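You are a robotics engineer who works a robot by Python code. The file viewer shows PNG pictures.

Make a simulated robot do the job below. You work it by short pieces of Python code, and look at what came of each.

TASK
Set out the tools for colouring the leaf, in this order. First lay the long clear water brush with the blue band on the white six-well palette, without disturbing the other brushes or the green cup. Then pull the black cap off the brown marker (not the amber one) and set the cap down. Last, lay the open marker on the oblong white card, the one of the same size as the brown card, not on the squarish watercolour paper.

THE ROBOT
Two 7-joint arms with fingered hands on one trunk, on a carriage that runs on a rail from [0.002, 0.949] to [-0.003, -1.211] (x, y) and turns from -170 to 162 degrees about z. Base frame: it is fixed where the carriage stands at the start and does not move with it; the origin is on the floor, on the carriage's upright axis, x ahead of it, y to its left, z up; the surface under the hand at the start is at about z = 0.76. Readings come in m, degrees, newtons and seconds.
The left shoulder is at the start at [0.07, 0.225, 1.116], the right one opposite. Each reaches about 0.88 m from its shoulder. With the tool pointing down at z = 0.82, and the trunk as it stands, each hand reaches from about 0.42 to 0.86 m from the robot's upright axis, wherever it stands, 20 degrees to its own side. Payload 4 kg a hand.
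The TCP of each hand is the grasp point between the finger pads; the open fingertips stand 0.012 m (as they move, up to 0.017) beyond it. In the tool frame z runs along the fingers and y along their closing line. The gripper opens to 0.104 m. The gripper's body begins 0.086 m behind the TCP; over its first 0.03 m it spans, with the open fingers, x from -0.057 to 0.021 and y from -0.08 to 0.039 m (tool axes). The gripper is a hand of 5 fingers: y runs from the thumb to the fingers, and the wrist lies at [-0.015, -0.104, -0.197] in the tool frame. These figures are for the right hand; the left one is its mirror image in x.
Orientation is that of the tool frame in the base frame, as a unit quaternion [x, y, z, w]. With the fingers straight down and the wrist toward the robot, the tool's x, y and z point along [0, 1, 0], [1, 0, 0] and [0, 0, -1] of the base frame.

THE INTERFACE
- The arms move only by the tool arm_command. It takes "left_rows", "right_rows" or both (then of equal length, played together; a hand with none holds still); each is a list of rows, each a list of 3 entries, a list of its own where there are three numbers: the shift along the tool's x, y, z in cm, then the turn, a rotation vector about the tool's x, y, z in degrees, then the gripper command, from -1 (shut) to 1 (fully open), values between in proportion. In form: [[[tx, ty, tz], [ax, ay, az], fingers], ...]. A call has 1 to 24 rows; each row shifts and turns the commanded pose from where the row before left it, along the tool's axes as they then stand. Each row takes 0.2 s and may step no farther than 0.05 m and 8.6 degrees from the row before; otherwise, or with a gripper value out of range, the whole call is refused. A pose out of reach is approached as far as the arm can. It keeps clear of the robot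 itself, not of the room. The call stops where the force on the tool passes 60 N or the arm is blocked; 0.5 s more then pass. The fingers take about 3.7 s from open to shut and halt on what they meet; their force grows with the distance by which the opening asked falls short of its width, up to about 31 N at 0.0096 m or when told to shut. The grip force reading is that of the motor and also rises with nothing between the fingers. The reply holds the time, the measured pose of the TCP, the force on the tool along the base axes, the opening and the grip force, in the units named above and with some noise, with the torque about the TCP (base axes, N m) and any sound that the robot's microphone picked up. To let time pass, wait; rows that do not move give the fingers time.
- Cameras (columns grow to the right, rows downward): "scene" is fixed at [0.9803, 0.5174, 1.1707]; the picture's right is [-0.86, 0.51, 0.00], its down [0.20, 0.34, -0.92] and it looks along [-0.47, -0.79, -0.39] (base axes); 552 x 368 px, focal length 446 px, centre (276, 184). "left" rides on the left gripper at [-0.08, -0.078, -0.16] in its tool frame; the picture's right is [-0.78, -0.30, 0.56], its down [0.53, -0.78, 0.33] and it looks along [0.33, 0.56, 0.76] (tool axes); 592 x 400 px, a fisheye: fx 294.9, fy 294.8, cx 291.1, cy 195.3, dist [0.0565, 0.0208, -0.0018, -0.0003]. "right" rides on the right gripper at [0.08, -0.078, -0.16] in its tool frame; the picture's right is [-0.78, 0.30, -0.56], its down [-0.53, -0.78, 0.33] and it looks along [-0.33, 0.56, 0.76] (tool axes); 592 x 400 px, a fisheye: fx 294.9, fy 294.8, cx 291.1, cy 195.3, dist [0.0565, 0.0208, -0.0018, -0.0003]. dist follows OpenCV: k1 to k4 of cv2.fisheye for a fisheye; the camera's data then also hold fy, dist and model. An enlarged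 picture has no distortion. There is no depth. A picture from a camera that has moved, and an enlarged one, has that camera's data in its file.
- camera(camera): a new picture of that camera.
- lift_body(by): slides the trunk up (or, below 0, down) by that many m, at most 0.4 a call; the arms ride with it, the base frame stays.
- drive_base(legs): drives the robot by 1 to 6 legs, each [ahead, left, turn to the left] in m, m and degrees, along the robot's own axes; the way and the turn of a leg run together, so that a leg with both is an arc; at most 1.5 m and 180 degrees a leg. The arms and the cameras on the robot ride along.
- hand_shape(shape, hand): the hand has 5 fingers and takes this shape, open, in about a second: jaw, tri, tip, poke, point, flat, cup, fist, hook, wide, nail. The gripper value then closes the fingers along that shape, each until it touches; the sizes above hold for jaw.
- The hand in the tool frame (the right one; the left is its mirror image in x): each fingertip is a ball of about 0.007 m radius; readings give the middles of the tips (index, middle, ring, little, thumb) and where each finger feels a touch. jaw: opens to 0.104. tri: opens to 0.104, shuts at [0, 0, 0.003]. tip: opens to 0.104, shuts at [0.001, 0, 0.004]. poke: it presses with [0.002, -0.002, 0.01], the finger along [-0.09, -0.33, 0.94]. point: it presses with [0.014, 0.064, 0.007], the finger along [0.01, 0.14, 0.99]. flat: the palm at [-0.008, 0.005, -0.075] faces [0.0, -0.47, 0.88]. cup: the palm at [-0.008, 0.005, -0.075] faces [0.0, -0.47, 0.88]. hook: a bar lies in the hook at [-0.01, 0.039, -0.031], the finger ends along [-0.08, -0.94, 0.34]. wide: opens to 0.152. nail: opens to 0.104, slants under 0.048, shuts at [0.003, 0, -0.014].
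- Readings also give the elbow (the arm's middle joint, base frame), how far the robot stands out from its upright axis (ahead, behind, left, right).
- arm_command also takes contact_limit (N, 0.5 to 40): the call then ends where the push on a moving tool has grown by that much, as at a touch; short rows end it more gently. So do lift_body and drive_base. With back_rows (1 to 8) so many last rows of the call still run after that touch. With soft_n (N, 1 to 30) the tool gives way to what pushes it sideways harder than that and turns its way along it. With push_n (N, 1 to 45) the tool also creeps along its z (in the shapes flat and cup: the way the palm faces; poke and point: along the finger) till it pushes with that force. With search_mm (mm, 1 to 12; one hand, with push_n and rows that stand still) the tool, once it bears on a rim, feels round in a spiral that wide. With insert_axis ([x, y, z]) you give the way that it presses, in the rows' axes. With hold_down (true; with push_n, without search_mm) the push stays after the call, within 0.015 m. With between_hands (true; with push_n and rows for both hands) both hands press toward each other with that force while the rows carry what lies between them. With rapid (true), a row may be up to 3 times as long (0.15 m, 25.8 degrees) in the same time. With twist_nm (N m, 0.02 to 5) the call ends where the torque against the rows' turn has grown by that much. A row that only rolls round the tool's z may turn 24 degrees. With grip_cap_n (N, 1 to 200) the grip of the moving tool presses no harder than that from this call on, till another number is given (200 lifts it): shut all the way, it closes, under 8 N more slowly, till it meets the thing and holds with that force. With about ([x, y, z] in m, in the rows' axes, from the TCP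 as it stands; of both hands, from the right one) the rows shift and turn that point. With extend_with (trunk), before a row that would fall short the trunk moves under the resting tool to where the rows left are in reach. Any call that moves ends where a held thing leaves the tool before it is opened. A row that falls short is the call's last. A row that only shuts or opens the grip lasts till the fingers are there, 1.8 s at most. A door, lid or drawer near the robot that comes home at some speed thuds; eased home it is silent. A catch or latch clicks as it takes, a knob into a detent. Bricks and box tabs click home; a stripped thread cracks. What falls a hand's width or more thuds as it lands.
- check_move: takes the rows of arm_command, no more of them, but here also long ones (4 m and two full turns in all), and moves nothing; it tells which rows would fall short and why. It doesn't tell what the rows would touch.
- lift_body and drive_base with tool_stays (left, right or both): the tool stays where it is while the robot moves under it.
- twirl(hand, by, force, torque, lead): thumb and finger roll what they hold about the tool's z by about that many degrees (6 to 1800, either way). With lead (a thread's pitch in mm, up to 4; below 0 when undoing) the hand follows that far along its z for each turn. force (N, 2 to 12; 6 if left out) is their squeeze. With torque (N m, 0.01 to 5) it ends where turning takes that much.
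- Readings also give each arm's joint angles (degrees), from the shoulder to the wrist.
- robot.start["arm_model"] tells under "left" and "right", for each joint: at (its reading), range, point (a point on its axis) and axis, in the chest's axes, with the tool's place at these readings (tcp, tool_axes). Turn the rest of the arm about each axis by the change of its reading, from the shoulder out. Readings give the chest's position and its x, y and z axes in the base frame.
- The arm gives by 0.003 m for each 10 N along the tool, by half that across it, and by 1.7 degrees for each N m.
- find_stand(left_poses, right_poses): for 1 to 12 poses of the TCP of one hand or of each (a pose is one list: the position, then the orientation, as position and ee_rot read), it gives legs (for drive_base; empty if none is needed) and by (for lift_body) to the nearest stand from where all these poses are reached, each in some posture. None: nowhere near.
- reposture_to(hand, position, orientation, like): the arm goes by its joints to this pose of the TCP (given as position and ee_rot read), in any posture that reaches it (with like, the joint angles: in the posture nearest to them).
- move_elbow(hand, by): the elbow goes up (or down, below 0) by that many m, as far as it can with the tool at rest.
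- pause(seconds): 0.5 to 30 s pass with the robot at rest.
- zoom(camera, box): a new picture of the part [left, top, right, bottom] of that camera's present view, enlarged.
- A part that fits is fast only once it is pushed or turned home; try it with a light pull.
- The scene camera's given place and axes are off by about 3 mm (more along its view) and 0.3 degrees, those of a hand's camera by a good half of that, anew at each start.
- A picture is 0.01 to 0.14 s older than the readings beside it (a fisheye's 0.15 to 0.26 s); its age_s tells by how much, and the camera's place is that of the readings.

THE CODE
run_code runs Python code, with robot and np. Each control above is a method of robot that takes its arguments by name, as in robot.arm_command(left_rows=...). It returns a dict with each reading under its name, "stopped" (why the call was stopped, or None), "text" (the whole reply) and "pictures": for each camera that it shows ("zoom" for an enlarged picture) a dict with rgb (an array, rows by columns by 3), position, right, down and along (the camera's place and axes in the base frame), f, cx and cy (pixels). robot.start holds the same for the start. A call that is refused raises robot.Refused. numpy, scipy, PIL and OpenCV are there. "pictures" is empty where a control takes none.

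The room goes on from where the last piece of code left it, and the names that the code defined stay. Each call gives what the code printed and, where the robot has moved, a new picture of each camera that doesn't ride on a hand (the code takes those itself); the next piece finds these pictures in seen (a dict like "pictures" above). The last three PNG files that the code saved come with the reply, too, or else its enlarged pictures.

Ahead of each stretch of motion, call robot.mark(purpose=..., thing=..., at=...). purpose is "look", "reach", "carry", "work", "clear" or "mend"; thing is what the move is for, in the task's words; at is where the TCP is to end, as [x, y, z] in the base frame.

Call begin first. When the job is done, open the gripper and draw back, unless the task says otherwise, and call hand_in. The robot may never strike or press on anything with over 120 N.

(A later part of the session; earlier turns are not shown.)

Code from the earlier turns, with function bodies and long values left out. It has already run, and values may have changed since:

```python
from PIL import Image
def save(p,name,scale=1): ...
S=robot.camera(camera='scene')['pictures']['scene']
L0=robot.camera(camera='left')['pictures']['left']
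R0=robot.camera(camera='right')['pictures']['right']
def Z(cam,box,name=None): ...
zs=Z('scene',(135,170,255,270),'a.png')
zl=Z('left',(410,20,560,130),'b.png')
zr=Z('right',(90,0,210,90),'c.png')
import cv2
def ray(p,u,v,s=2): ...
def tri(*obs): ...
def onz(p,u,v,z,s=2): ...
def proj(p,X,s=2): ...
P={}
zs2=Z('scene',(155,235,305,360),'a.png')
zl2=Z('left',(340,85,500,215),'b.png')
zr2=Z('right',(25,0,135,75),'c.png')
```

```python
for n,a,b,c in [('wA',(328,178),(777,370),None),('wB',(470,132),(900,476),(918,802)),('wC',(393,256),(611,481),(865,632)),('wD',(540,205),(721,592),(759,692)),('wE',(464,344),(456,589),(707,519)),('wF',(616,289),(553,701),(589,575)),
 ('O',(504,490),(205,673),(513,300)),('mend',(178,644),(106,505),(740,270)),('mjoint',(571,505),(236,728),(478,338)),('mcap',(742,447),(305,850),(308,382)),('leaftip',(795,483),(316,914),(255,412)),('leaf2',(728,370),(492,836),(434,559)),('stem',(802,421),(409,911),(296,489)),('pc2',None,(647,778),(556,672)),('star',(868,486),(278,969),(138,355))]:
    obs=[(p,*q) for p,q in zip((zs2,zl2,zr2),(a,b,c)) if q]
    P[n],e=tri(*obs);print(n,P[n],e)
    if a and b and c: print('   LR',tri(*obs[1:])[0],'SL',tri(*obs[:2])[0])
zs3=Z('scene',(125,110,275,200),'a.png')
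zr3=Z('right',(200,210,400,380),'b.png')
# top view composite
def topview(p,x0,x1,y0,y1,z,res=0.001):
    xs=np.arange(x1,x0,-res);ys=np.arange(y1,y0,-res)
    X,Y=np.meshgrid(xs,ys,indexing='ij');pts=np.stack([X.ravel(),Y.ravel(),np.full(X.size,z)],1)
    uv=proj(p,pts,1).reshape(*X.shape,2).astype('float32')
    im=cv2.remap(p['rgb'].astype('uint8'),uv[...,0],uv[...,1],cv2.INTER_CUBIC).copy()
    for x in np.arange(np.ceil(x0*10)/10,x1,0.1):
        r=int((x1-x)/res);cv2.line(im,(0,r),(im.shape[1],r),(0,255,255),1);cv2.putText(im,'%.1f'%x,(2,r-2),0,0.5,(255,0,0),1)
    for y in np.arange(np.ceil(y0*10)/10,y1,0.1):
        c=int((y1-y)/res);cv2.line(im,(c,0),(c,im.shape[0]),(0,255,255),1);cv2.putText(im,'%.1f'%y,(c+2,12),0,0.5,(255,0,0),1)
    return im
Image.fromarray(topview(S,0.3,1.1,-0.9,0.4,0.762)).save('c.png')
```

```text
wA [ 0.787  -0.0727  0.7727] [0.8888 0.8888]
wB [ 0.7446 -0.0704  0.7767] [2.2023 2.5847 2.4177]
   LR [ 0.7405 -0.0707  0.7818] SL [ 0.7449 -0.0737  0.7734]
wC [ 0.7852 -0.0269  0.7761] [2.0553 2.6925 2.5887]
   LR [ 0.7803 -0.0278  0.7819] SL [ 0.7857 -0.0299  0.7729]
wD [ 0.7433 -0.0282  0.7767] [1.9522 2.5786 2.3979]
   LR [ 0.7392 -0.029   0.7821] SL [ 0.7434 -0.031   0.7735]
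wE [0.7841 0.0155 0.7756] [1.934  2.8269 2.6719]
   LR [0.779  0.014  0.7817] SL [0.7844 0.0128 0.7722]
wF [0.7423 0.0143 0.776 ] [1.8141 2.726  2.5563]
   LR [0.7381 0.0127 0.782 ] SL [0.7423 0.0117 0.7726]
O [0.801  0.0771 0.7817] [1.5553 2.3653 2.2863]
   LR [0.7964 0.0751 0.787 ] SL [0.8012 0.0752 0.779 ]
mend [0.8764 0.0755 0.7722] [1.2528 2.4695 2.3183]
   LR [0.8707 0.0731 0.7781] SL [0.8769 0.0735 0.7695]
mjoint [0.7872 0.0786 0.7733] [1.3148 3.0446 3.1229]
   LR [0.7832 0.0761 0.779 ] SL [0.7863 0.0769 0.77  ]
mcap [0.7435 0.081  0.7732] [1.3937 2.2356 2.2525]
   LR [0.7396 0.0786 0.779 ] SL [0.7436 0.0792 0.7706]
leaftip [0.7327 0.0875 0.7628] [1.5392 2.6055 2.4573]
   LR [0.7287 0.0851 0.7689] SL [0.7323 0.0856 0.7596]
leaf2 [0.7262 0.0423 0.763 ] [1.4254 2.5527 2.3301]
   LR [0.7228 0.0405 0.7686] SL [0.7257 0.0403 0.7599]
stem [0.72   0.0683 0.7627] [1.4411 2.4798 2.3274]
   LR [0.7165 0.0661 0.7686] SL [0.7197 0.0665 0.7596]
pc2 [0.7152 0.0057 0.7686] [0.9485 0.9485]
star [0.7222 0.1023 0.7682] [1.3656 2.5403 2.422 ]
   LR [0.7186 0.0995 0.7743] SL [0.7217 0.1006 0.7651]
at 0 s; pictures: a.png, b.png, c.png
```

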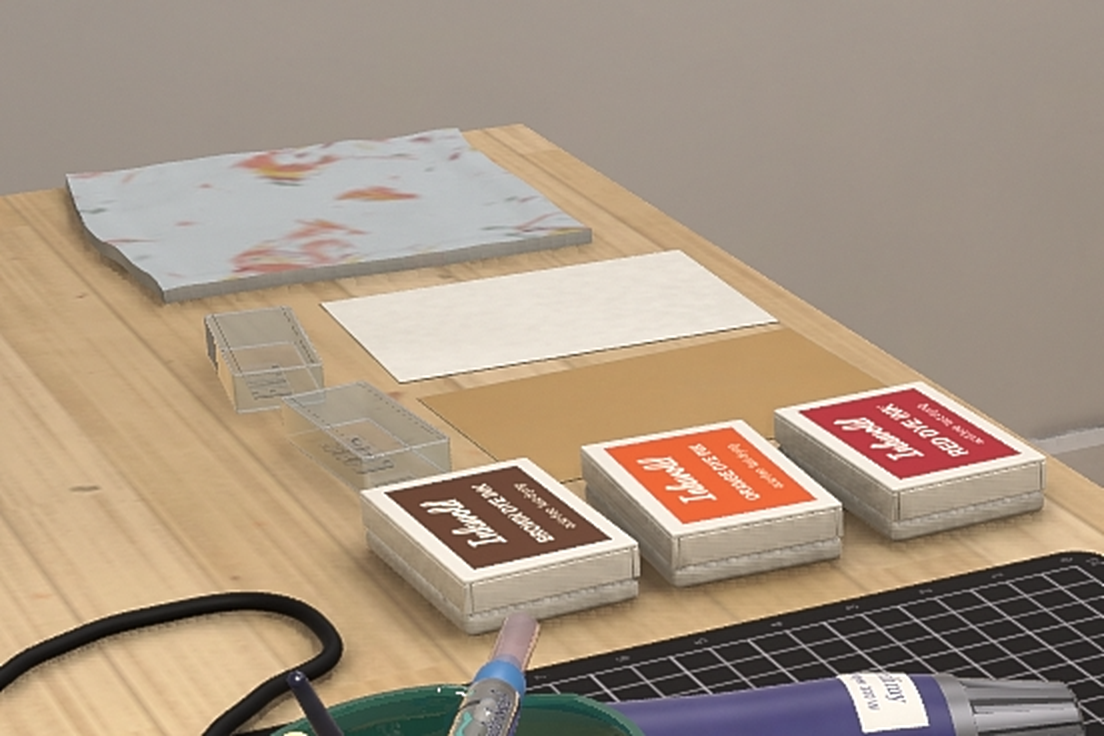

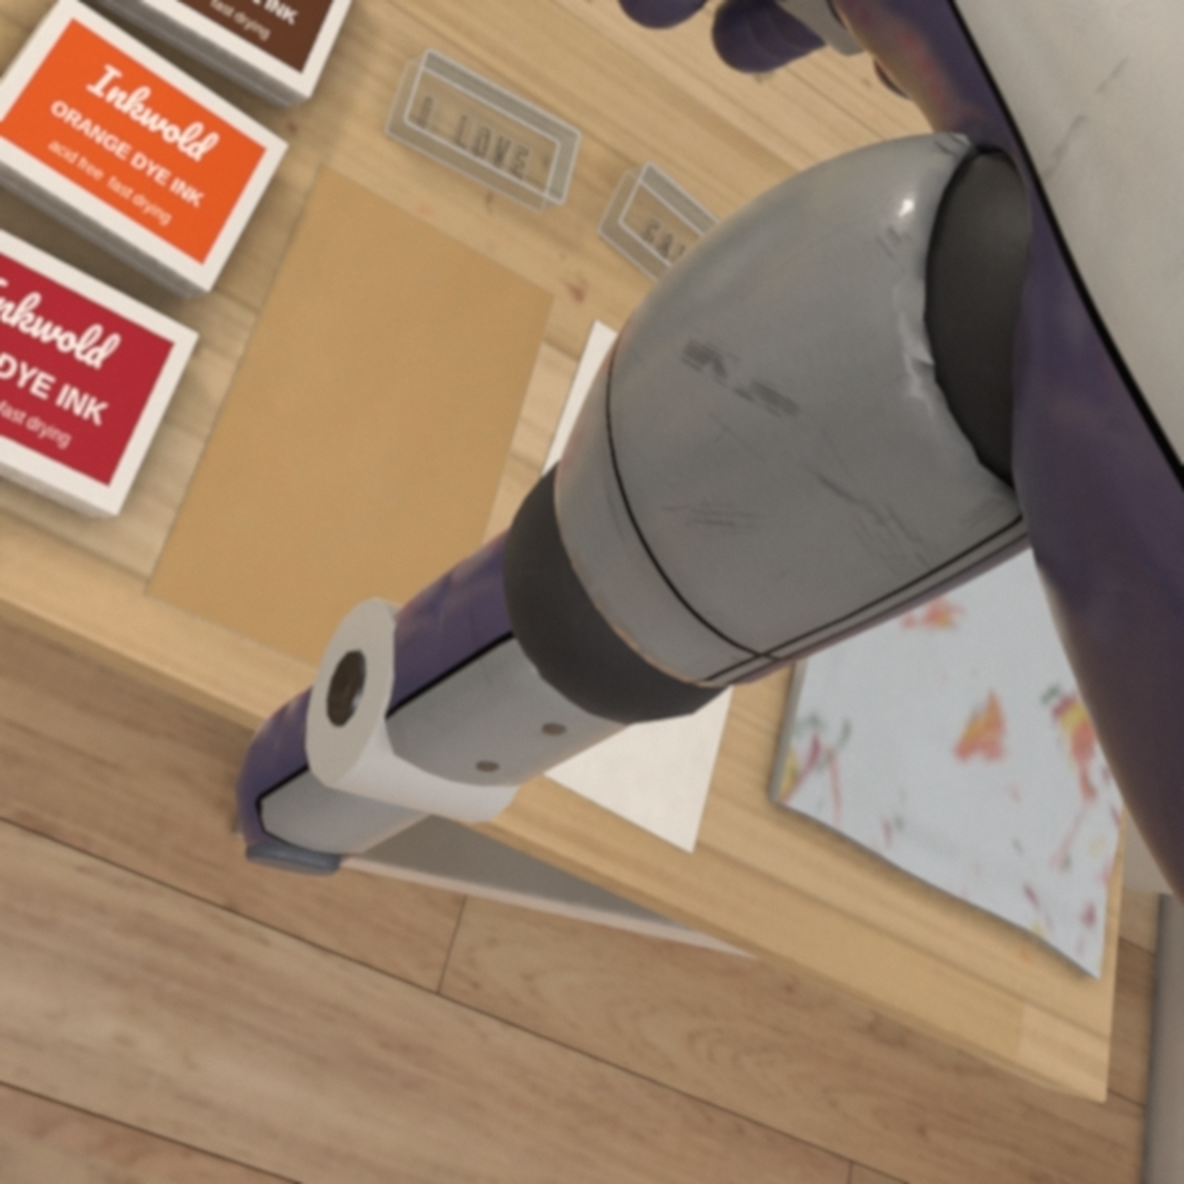

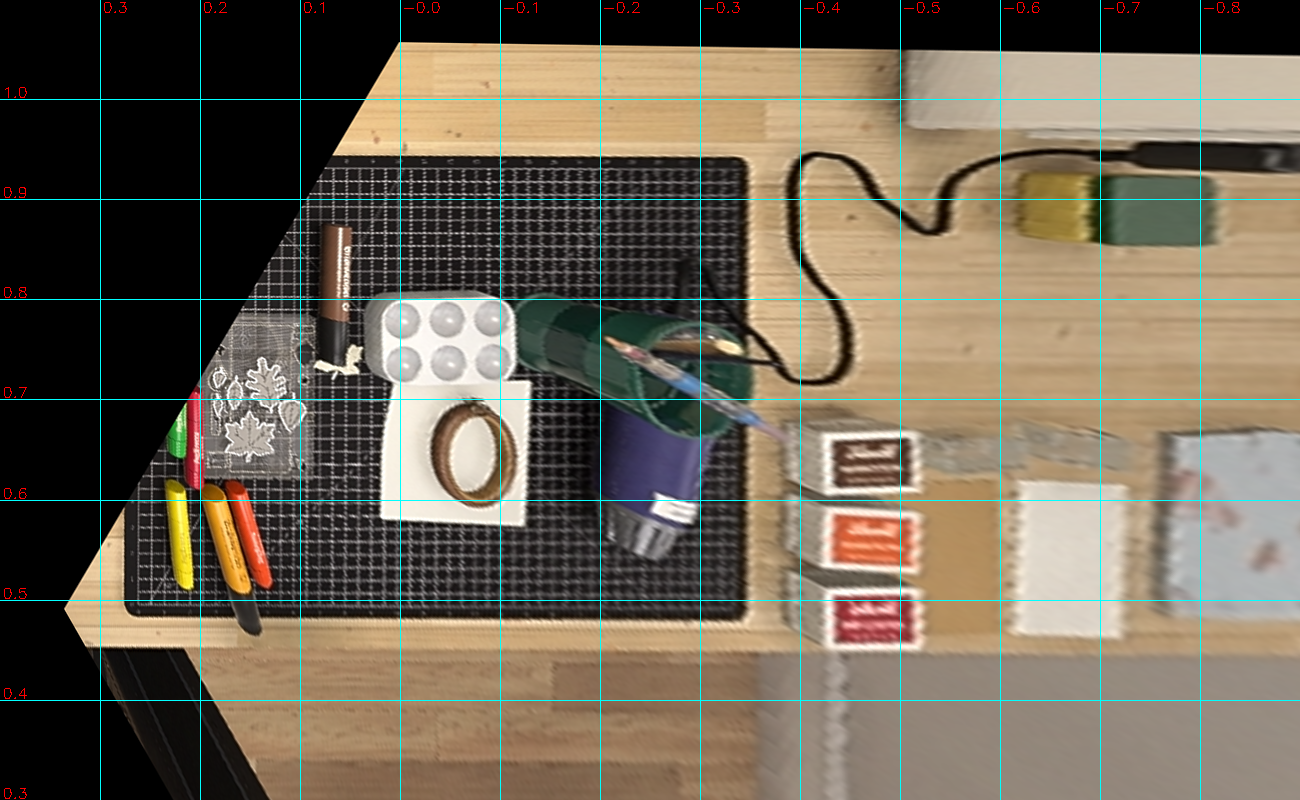

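```python
from scipy.spatial.transform import Rotation as Rot, Slerp
from scipy.optimize import least_squares
AM=robot.start['arm_model']
RD=np.array([[0,1,0],[1,0,0],[0,0,-1]],float).T
def Rz(a): return Rot.from_euler('z',a,degrees=True).as_matrix()
def Ry(a): return Rot.from_euler('y',a,degrees=True).as_matrix()
def Rx(a): return Rot.from_euler('x',a,degrees=True).as_matrix()
def quat(R): return Rot.from_matrix(R).as_quat()
def pose(p,R): return [float(x) for x in list(p)+list(quat(R))]
def fk(h,q):
    m=AM[h];R=np.eye(3);t=np.zeros(3);pts=[]
    for i in range(7):
        p=np.array(m['point'][i]);a=np.array(m['axis'][i]);a=a/np.linalg.norm(a)
        pts.append(R@p+t)
        Ri=Rot.from_rotvec(a*np.radians(q[i]-m['at'][i])).as_matrix()
        t=R@(p-Ri@p)+t;R=R@Ri
    return R@np.array(m['tcp'])+t,R@np.array(m['tool_axes']).T,np.array(pts)
def ik(h,p,R,chest,head,q0,w=1e-4):
    Rc=Rz(head);pl=Rc.T@(np.array(p)-chest);Rl=Rc.T@R
    rg=np.array(AM[h]['range'])
    def f(q):
        a,b,_=fk(h,q);return np.r_[(a-pl)*5,Rot.from_matrix(b@Rl.T).as_rotvec(),w*(q-q0)]
    s=least_squares(f,np.clip(q0,rg[:,0]+2,rg[:,1]-2),bounds=(rg[:,0]+1,rg[:,1]-1))
    a,b,pts=fk(h,s.x)
    return s.x,np.linalg.norm(s.fun[:3])/5*1000,np.degrees(np.linalg.norm(s.fun[3:6])),pts@Rc.T+chest
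q0=np.array(robot.start['right_joint angles'])
T=[('brush',[0.757,-0.138,0.851],Rz(-30)@RD),('pal',[0.764,-0.02,0.786],Rz(55)@RD),('mark',[0.822,0.077,0.775],Rz(88)@RD),('mark8',[0.822,0.077,0.775],Ry(-8)@Rz(88)@RD)]
for head,y0,dz in [(0,0,0),(30,0.1,0),(40,0.05,0),(40,0.05,-0.08),(50,0.0,0),(60,0,0)]:
    q=q0;print(head,y0,dz)
    for n,p,R in T:
        q,e,er,pts=ik('right',p,R,np.array([0,y0,1.1165+dz]),head,q);print('  ',n,q.round(0),round(e,1),round(er,1),pts[3].round(3))
print(robot.find_stand(right_poses=[pose(p,R) for n,p,R in T[:3]])['text'])
Z('left',(0,0,280,260),'a.png');
Image.fromarray(topview(L0,0.3,1.2,-0.4,0.9,0.762)).save('b.png')
print(proj(L0,S['position']))
```

```text
0 0 0
   brush [-65. 146.  45.  92.  64. -40. 103.] 103.1 18.6 [ 0.339 -0.403  1.226]
   pal [-65. 146.  40.  94. 116.  -4. -12.] 183.9 16.5 [ 0.338 -0.404  1.225]
   mark [-65. 146.  45.  94. 163. -10. -83.] 282.2 28.9 [ 0.339 -0.403  1.226]
   mark8 [-65. 146.  45.  95. 163.  -7. -88.] 279.8 24.4 [ 0.339 -0.403  1.226]
30 0.1 0
   brush [ 28.  65. -18.  91.  33. -87.  66.] 0.0 0.0 [ 0.401 -0.281  0.992]
   pal [ 31.  50. -11.  71.  70. -69. -35.] 0.0 0.0 [ 0.417 -0.218  0.939]
   mark [ 72.  28. -20.   7.  65. -77. -91.] 7.0 2.2 [ 0.505 -0.043  1.043]
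   mark8 [ 61.  31. -18.  28.  66. -76. -85.] 0.0 0.0 [ 0.489 -0.076  0.991]
40 0.05 0
   brush [  0.  82.  -5.  97.  45. -80.  82.] 0.0 0.0 [ 0.43  -0.322  1.069]
   pal [ 14.  61.  -4.  79.  76. -62. -27.] 0.0 0.0 [ 0.435 -0.267  0.962]
   mark [ 60.  39. -17.  25.  70. -80. -80.] 0.0 0.0 [ 0.519 -0.082  1.001]
   mark8 [ 48.  42. -14.  44.  71. -75. -75.] 0.0 0.0 [ 0.499 -0.12   0.962]
40 0.05 -0.08
   brush [  0.  94.  -2.  98.  57. -81.  82.] 0.0 0.0 [ 0.431 -0.324  1.061]
   pal [ 20.  68.  -5.  83.  80. -68. -21.] 0.0 0.0 [ 0.448 -0.279  0.923]
   mark [ 63.  43. -21.  36.  73. -87. -70.] 0.0 0.0 [ 0.523 -0.103  0.939]
   mark8 [ 54.  47. -18.  51.  74. -81. -67.] 0.0 0.0 [ 0.51  -0.135  0.911]
50 0.0 0
   brush [  8. 108. -38. 102.  61. -60. 104.] 0.0 0.0 [ 0.47  -0.299  1.212]
   pal [ 14.  91. -38.  84. 109. -30. -23.] 0.0 0.0 [ 0.489 -0.297  1.115]
   mark [ 54.  58. -44.  39. 102. -69. -72.] 0.0 0.0 [ 0.537 -0.144  1.013]
   mark8 [ 46.  63. -43.  53. 102. -59. -68.] 0.0 0.0 [ 0.528 -0.183  1.012]
60 0 0
   brush [ 20. 120. -65. 104.  63. -46. 109.] 0.0 0.0 [ 0.471 -0.242  1.264]
   pal [ -5. 111. -54.  87.  23.  18.  85.] 0.0 0.0 [ 0.52  -0.194  1.224]
   mark [ 47.  77. -62.  47. -49.  60. 104.] 0.0 0.0 [ 0.551 -0.151  1.06 ]
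   mark8 [ 43.  83. -64.  59. -48.  47. 103.] 0.0 0.0 [ 0.544 -0.178  1.079]
legs: [[0.0, 0.0, 60.0]]
by: -0.1
[[ 52.6648 281.7539]]
at 0 s; pictures: scene, a.png, b.png
```

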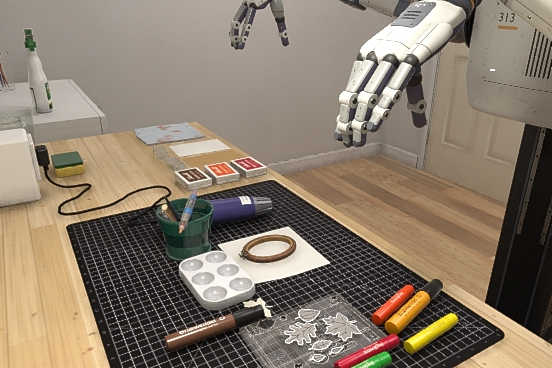

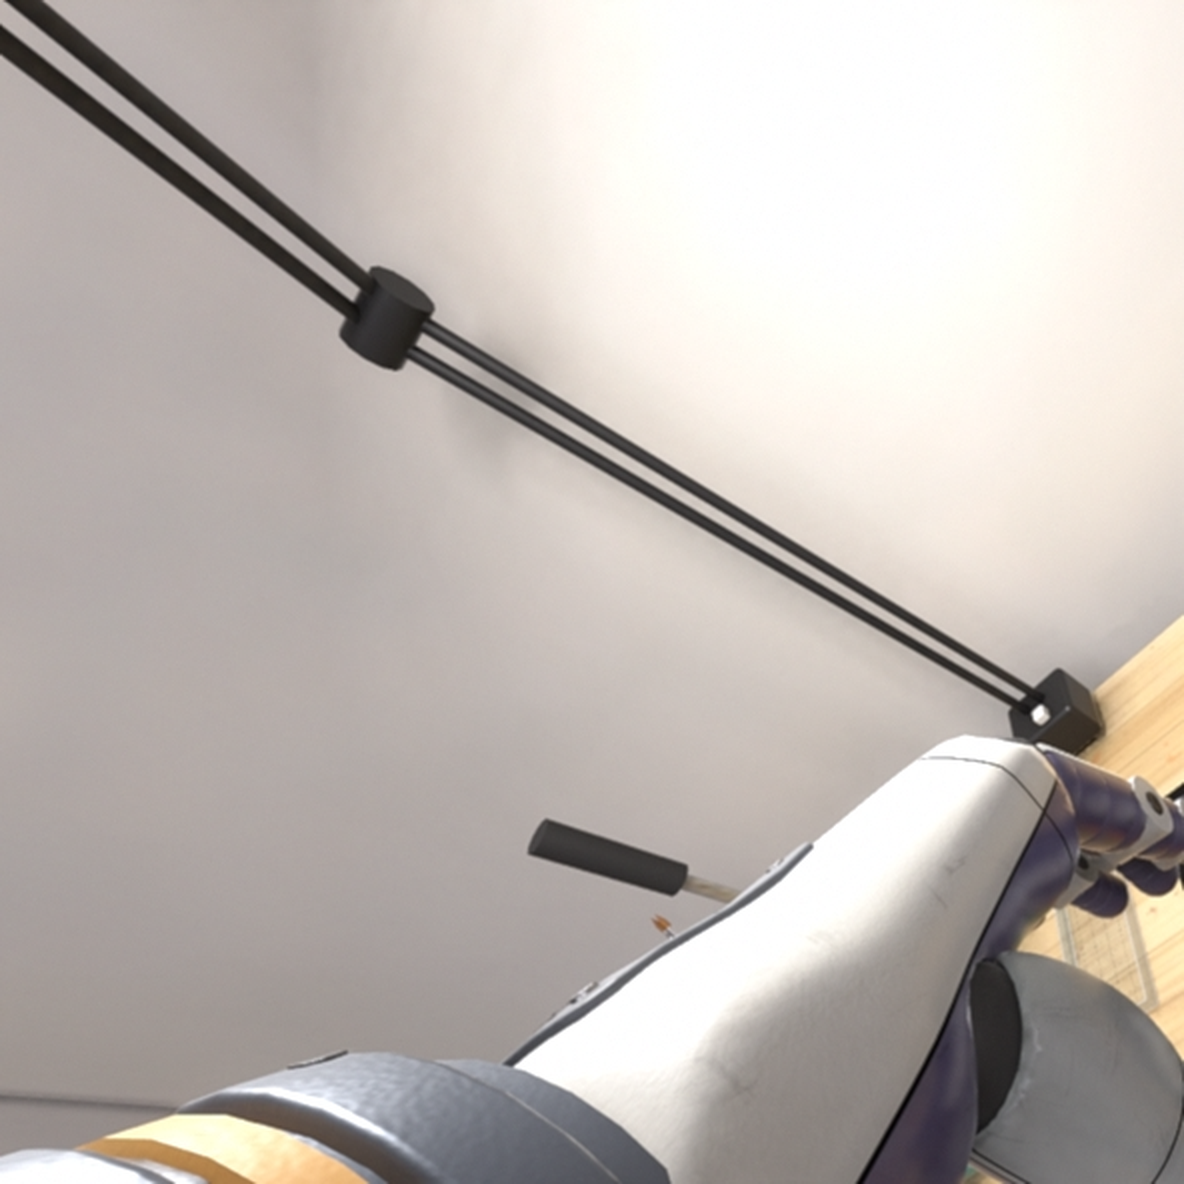

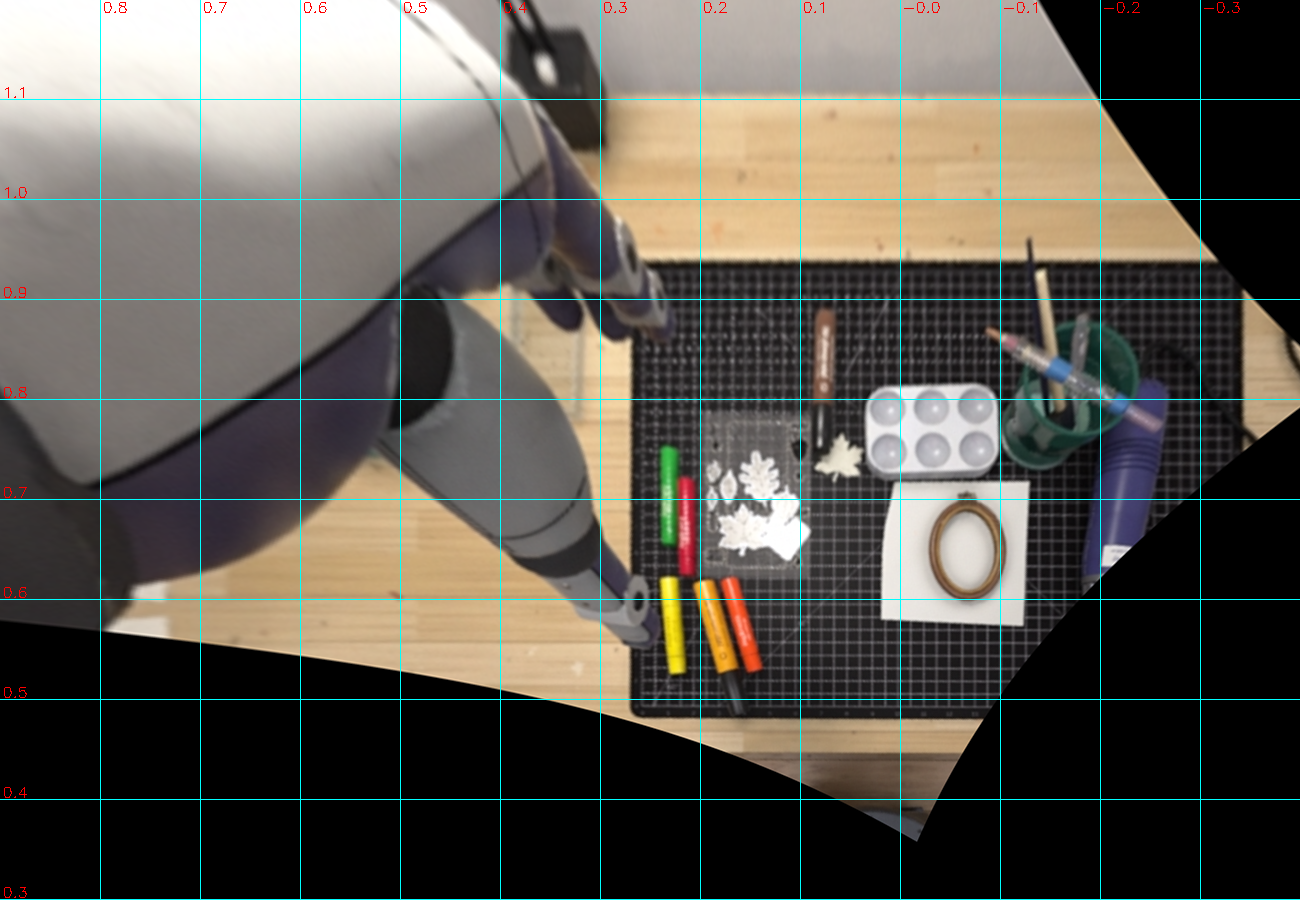

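```python
OBS=[]
for n,a,b,c in [('tip',(441,465),(141,751),(374,238)),('end',(560,140),(975,508),(763,862)),('band1',(498,305),(434,664),(530,485)),('band2',(536,200),(737,580),(668,707)),('navy',(333,201),(108,549),None),('wood',(328,273),(190,570),(536,167)),('clear',(302,303),(396,538),(708,467)),('papercorner',(720,549),(611,941),(413,911))]:
    OBS+=[(n,i,p,q) for i,(p,q) in enumerate(zip((zs,zl,zr),(a,b,c))) if q]
for n,a,b,c in [('wA',(328,178),(777,370),None),('wB',(470,132),(900,476),(918,802)),('wC',(393,256),(611,481),(865,632)),('wD',(540,205),(721,592),(759,692)),('wE',(464,344),(456,589),(707,519)),('wF',(616,289),(553,701),(589,575)),('O',(504,490),(205,673),(513,300)),('mend',(178,644),(106,505),(740,270)),('mjoint',(571,505),(236,728),(478,338)),('mcap',(742,447),(305,850),(308,382)),('leaftip',(795,483),(316,914),(255,412)),('leaf2',(728,370),(492,836),(434,559)),('stem',(802,421),(409,911),(296,489)),('star',(868,486),(278,969),(138,355)),('navy',None,None,(1095,261))]:
    OBS+=[(n,i,p,q) for i,(p,q) in enumerate(zip((zs2,zl2,zr2),(a,b,c))) if q]
for n,a,c in [('card1',(399,382),(597,321)),('card3',(680,251),(693,852)),('br',(417,398),(553,296)),('tcorner',(523,124),(1105,1101)),('red',(775,410),(197,333)),('or',(582,446),(288,146))]:
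    OBS+=[(n,0,zs3,a),(n,2,zr3,c)]
names=sorted({o[0] for o in OBS})
def corr(p,d):
    R=Rot.from_rotvec(d[3:]).as_matrix();q=dict(p);q['position']=p['position']+d[:3]
    for k in ('right','down','along'): q[k]=R@p[k]
    return q
X0=np.array([tri(*[(o[2],*o[3]) for o in OBS if o[0]==n])[0] for n in names])
sig=np.array([[.003]*3+[np.radians(.25)]*3,[.0015]*3+[np.radians(.15)]*3,[.0015]*3+[np.radians(.15)]*3])
def f(x):
    D=x[:18].reshape(3,6);X=x[18:].reshape(-1,3);r=list((D/sig).ravel())
    for n,i,p,q in OBS: r+=list((proj(corr(p,D[i]),X[names.index(n)])[0]-q)/2.5)
    return np.array(r)
s=least_squares(f,np.r_[np.zeros(18),X0.ravel()],x_scale=0.001,loss='soft_l1')
D=s.x[:18].reshape(3,6);P=dict(zip(names,s.x[18:].reshape(-1,3)))
print(D[:,:3]*1000,np.degrees(D[:,3:]),np.std(s.fun[18:])*2.5)
for n in names: print(n,P[n])
# rim fit (middle line of rim top)
rim=[(corr(zl,D[1]),[(325,735),(400,776),(500,782),(600,764),(700,712),(760,640),(770,540),(700,484),(620,474),(520,489),(440,526),(350,600)]),(corr(zr,D[2]),[(370,510),(385,460),(440,432),(640,455),(760,535),(820,625),(822,700),(770,752),(640,765),(520,715),(410,610)]),(corr(zs,D[0]),[(274,320),(310,370),(400,392),(560,378),(650,335),(683,280),(640,230),(450,212),(380,230)])]
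def g(x):
    return [np.linalg.norm(onz(p,u,v,x[2])[:2]-x[:2])-x[3] for p,l in rim for u,v in l]
s=least_squares(g,[.77,-.14,.84,.045]);print('rim',s.x,np.std(s.fun));RIM=s.x
def width(p,a,b,X):
    o,d=ray(p,*a);_,e=ray(p,*b);return np.linalg.norm(d-e)*np.linalg.norm(X-o)
def linedist(p,uv,A,B):
    o,d=ray(p,*uv);n=np.cross(d,B-A);n/=np.linalg.norm(n);return (o-A)@n
print('brush dia',linedist(zl,(585,593),P['band1'],P['band2'])-linedist(zl,(598,645),P['band1'],P['band2']), 'band',linedist(zl,(430,639),P['band1'],P['band2'])-linedist(zl,(442,691),P['band1'],P['band2']))
print('marker dia',linedist(zs2,(400,519),P['mend'],P['mcap'])-linedist(zs2,(430,604),P['mend'],P['mcap']),'cap',linedist(zs2,(640,435),P['mend'],P['mcap'])-linedist(zs2,(668,516),P['mend'],P['mcap']))
print('card',[onz(corr(zs3,D[0]),*q,P['card1'][2]) for q in [(399,382),(321,303),(680,251),(778,321)]])
```

```text
[[-2.2905 -2.9475 -3.0141]
 [ 1.5936  3.1801  0.3189]
 [-0.7038 -0.9982  0.222 ]] [[ 0.0776  0.0205 -0.0052]
 [ 0.0919 -0.0728  0.0218]
 [-0.0557  0.0144  0.0081]] 1.3933309534421214
O [0.8017 0.0791 0.7814]
band1 [ 0.7724 -0.1114  0.8467]
band2 [ 0.7449 -0.1605  0.8458]
br [ 0.62  -0.589  0.76 ]
card1 [ 0.62   -0.61    0.7601]
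card3 [ 0.4643 -0.7093  0.7602]
clear [ 0.8107 -0.1285  0.8494]
end [ 0.7269 -0.1941  0.8441]
leaf2 [0.7272 0.0443 0.7621]
leaftip [0.7336 0.0895 0.7623]
mcap [0.7444 0.0832 0.7726]
mend [0.8766 0.0774 0.7721]
mjoint [0.7874 0.0809 0.7728]
navy [ 0.8199 -0.0629  0.9021]
or [ 0.6058 -0.4637  0.7795]
papercorner [ 0.7191 -0.1242  0.7626]
red [ 0.5352 -0.4626  0.7797]
star [0.7232 0.1043 0.7676]
stem [0.721  0.0704 0.7619]
tcorner [ 0.4464 -0.9331  0.7601]
tip [ 0.8062 -0.0541  0.8441]
wA [ 0.7875 -0.0677  0.7746]
wB [ 0.7456 -0.0686  0.7754]
wC [ 0.7862 -0.0249  0.7752]
wD [ 0.7443 -0.0262  0.7756]
wE [0.785  0.0177 0.7749]
wF [0.7433 0.0164 0.7751]
wood [ 0.8177 -0.0804  0.8788]
rim [ 0.7694 -0.1334  0.8389  0.0457] 0.0008816810207081387
brush dia -0.012521811532984919 band -0.013119668212912133
marker dia -0.019117614236216017 cap -0.018975476340577717
card [array([ 0.6199, -0.6102,  0.7601]), array([ 0.615 , -0.7163,  0.7601]), array([ 0.4639, -0.7081,  0.7601]), array([ 0.4681, -0.6038,  0.7601])]
at 0 s; pictures: none, as the robot has not moved
```

```python
ST=robot.start
def upd(r,show=True,hands=('left','right')):
    global ST
    ST=r
    if show:
        print('t',r['time'],'stopped',r['stopped'],'base',r['robot x, y, heading'],'chest',r['chest position'])
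        for h in hands:
            print(h,{k[len(h)+1:]:v for k,v in r.items() if k.startswith(h+'_')})
        print({k:v for k,v in r.items() if k not in robot.start and not k.startswith(('left_','right_'))})
    return r
def cur(h): return np.array(ST[h+'_position']),Rot.from_quat(ST[h+'_ee_rot']).as_matrix()
robot.mark(purpose='reach',thing='water brush',at=[0.760,-0.135,0.847])
r=upd(robot.drive_base(legs=[[0,0,50]]))
r=upd(robot.hand_shape(shape='tri',hand='right'),hands=['right'])
R1=robot.camera(camera='right')['pictures']['right'];save(R1,'r.png',2)
L1=robot.camera(camera='left')['pictures']['left'];save(L1,'l.png',2)
```

```text
t 2.8 stopped None base [0.0025, -0.0004, 49.6] chest [-0.0006, -0.0006, 1.1165]
left {'position': [0.2874, 0.554, 1.0272], 'ee_rot': [0.344, 0.939, 0.001, 0.0], 'contact_force': [0.5, 0.2, -0.9], 'moment': [0.02, -0.01, 0.01], 'gripper_width': 0.1037, 'gripper_force': 0.1, 'shape': 'jaw', 'fingertips': [[-0.0057, 0.058, 0.0031], [0.0108, 0.0586, 0.004], [0.0279, 0.0597, 0.0], [0.0426, 0.0569, -0.0187], [0.0, -0.0587, 0.0019]], 'joint angles': [74.3, 30.1, -49.4, 100.5, 47.4, -102.3, 49.0], 'elbow': [-0.057, 0.5247, 1.0464]}
right {'position': [0.6155, 0.088, 1.064], 'ee_rot': [0.343, 0.939, 0.0, 0.0], 'contact_force': [-0.4, 0.0, 0.4], 'moment': [0.0, 0.02, -0.01], 'gripper_width': 0.1037, 'gripper_force': 0.0, 'shape': 'jaw', 'fingertips': [[0.0057, 0.0586, 0.0028], [-0.0113, 0.0597, 0.0042], [-0.0289, 0.0586, -0.0006], [-0.0426, 0.0572, -0.0186], [-0.0005, -0.059, 0.0019]], 'joint angles': [9.1, 100.2, 11.2, 116.1, 90.8, -70.7, 29.4], 'elbow': [0.4769, -0.3009, 1.1837]}
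{}
t 3.7 stopped None base [0.0025, -0.0004, 49.7] chest [-0.0008, -0.0003, 1.1165]
right {'position': [0.6155, 0.0897, 1.0645], 'ee_rot': [0.343, 0.939, 0.0, 0.0], 'contact_force': [-0.6, 0.1, -0.4], 'moment': [0.0, -0.03, 0.03], 'gripper_width': 0.1022, 'gripper_force': 0.1, 'shape': 'tri', 'fingertips': [[0.0096, 0.0578, 0.0028], [-0.0085, 0.0592, 0.0037], [-0.0252, -0.0066, -0.0516], [-0.0373, -0.0076, -0.0548], [-0.0005, -0.059, 0.0019]], 'joint angles': [9.1, 100.2, 11.2, 116.1, 90.7, -70.7, 29.5], 'elbow': [0.4769, -0.3009, 1.1837]}
{}
at 4 s; pictures: scene, r.png, l.png
```

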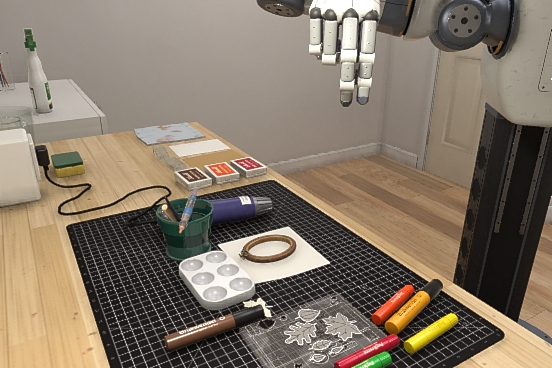

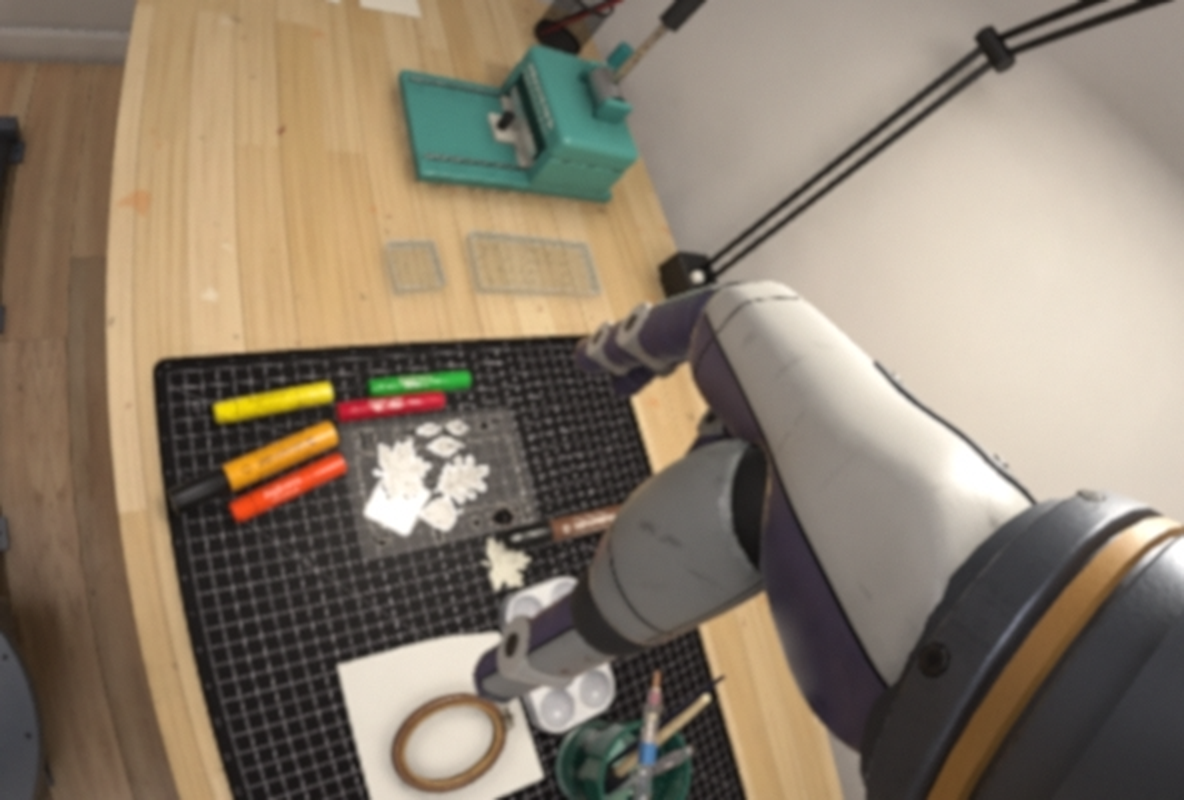

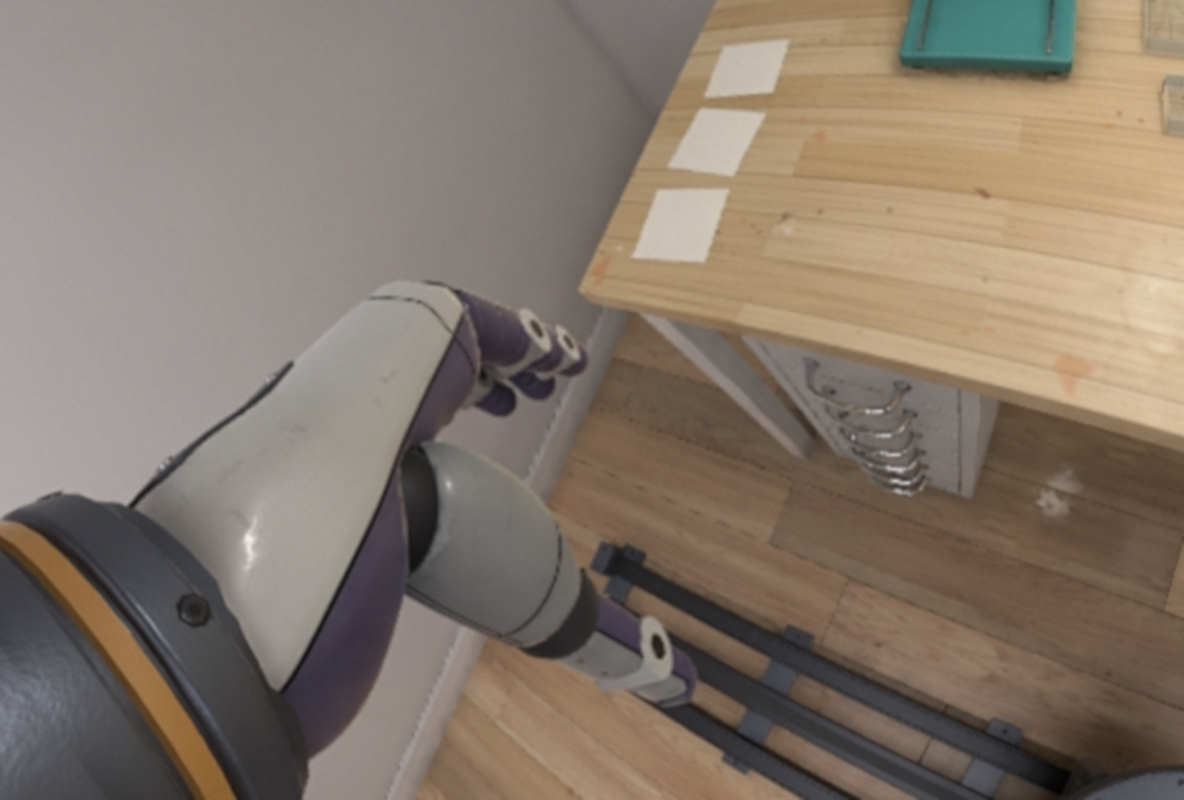

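```python
from scipy.interpolate import BSpline
def G(w): return float(np.clip(2*w/0.104-1,-1,1))
def bez(C,t):
    C=[np.array(c,float) for c in C]
    while len(C)>1: C=[(1-t)*a+t*b for a,b in zip(C[:-1],C[1:])]
    return C[0]
def ease(t): return 0.5*t+0.5*(3*t*t-2*t**3)
def curve(C,Ra,Rb,n,r0=0.0,r1=1.0):
    sl=Slerp([0,1],Rot.from_matrix([Ra,Rb]));out=[]
    for i in range(1,n+1):
        t=i/n;out.append((bez(C,ease(t)),sl(ease(np.clip((t-r0)/(r1-r0),0,1))).as_matrix()))
    return out
def rows(start,path,g):
    p,R=start;out=[]
    for i,(q,Q) in enumerate(path):
        gi=g[i] if hasattr(g,'__len__') else g
        out.append([(R.T@(np.array(q)-p)*100).tolist(),Rot.from_matrix(R.T@Q).as_rotvec(degrees=True).tolist(),float(gi)]);p,R=np.array(q),Q
    return out
def mx(rw): return max(np.linalg.norm(r[0]) for r in rw),max(np.linalg.norm(r[1]) for r in rw)
bd=P['tip']-P['end'];bd[2]=0;bd/=np.linalg.norm(bd);yawb=np.degrees(np.arctan2(bd[1],bd[0]))-90;print(bd,yawb)
GB=np.array([0.760,-0.1345,0.8465]);RB=Rz(yawb)@RD
p,R=cur('right')
path=curve([p,[0.69,-0.06,1.05],GB+[0,0,0.17],GB+[0,0,0.11],GB+[0,0,0.04]],R,RB,17,0,0.8)
rw=rows((p,R),path,G(0.026));print(mx(rw))
print(robot.check_move(right_rows=rw)['text'])
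full=[path[7],path[-1],(GB,RB),(GB+[-0.02,0.0,0.09],RB),([0.75,0,0.92],Rz(50)@RD),([0.765,-0.005,0.783],Rz(50)@RD),([0.78,0.04,0.86],Rz(70)@RD),([0.825,0.079,0.774],Rz(87.5)@RD),([0.7,0.079,0.95],Rz(60)@RD)]
print(robot.check_move(right_rows=rows((p,R),full,0))['text'])
zr4=Z('right',(265,315,385,400),'a.png')
zs4=Z('scene',(280,0,420,120),'b.png')
```

```text
[0.493 0.87  0.   ] -29.53796504435519
(np.float64(3.145770076757031), np.float64(7.281863293482729))
every row is in reach
right fingertips at the last pose, as now bent (base frame): [[0.815, -0.156, 0.884], [0.807, -0.172, 0.883], [0.741, -0.153, 0.939], [0.735, -0.163, 0.942], [0.709, -0.106, 0.885]]
every row is in reach
right fingertips at the last pose, as now bent (base frame): [[0.721, 0.133, 0.948], [0.737, 0.125, 0.947], [0.717, 0.059, 1.003], [0.728, 0.053, 1.006], [0.67, 0.027, 0.949]]
at 4 s; pictures: scene, a.png, b.png
```

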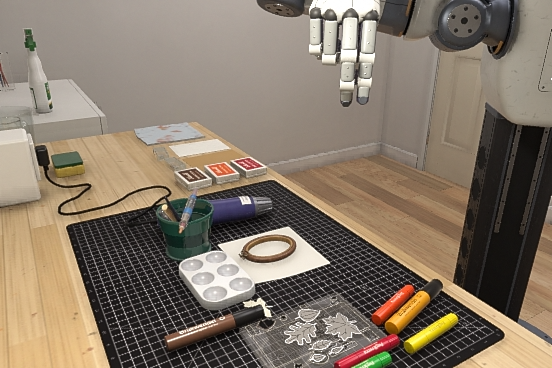

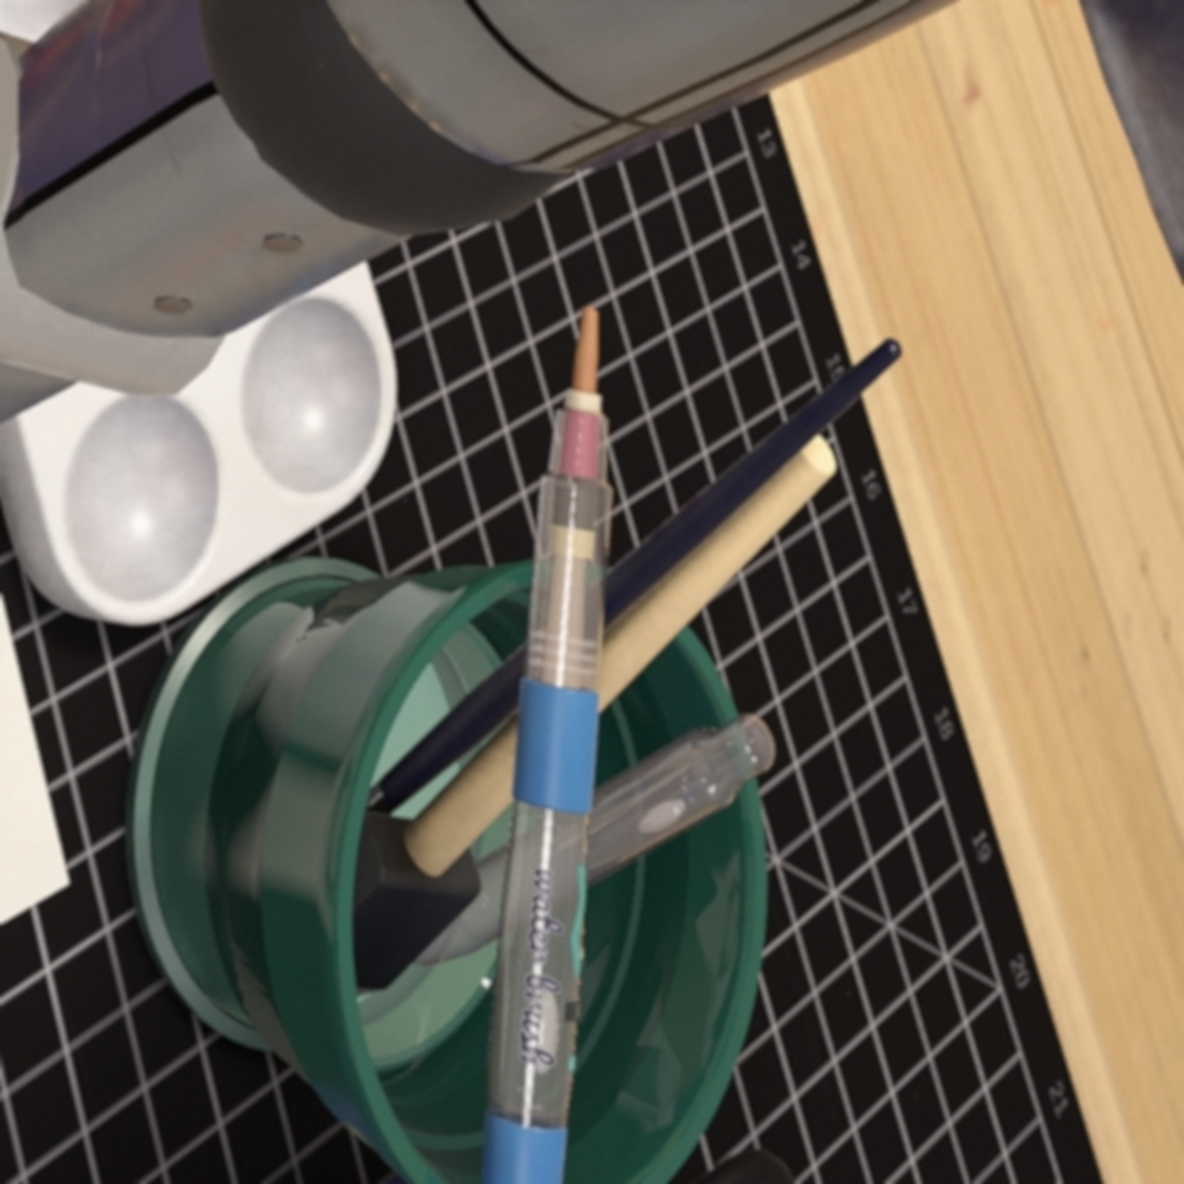

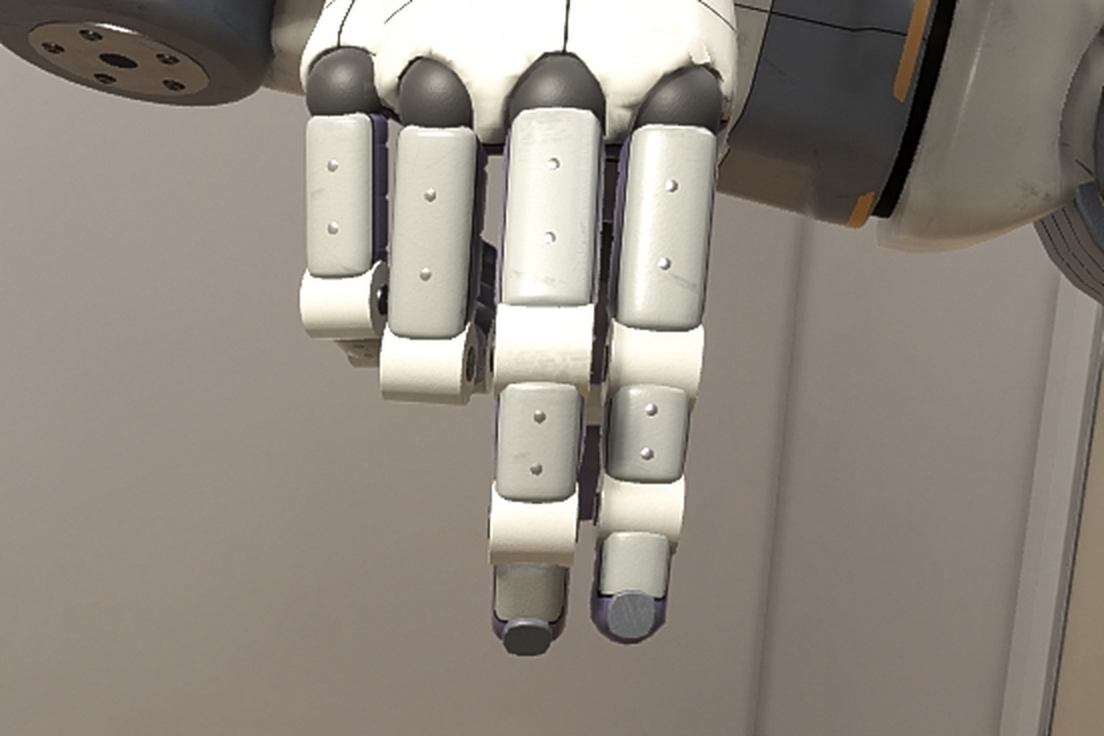

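```python
robot.mark(purpose='reach',thing='water brush',at=GB.tolist())
r=upd(robot.arm_command(right_rows=rw),hands=['right'])
R2=robot.camera(camera='right')['pictures']['right'];save(R2,'r.png',2)
c=proj(R2,GB,1)[0];print(c)
zr5=Z('right',(int(c[0]-90),int(c[1]-90),int(c[0]+70),int(c[1]+70)),'a.png')
zs5=Z('scene',(135,150,255,245),'b.png')
```

```text
t 7.5 stopped None base [0.0025, -0.0004, 49.7] chest [-0.0, -0.0003, 1.1147]
right {'position': [0.7598, -0.1345, 0.8876], 'ee_rot': [0.864, 0.504, 0.001, 0.0], 'contact_force': [0.5, 0.4, -0.3], 'moment': [0.01, -0.02, -0.01], 'gripper_width': 0.0241, 'gripper_force': 0.0, 'shape': 'tri', 'fingertips': [[0.0089, 0.02, 0.0041], [-0.009, 0.0203, 0.0045], [-0.0248, -0.0071, -0.0546], [-0.0366, -0.0077, -0.0629], [-0.0003, -0.0214, 0.0031]], 'joint angles': [-7.3, 59.1, 32.5, 102.3, 25.5, -102.0, 61.3], 'elbow': [0.4423, -0.2891, 0.9461]}
{"right joints allow a turn about the tool's z of": [40.0, -160.0]}
[256.5109 258.3177]
at 8 s; pictures: scene, r.png, a.png, b.png
```

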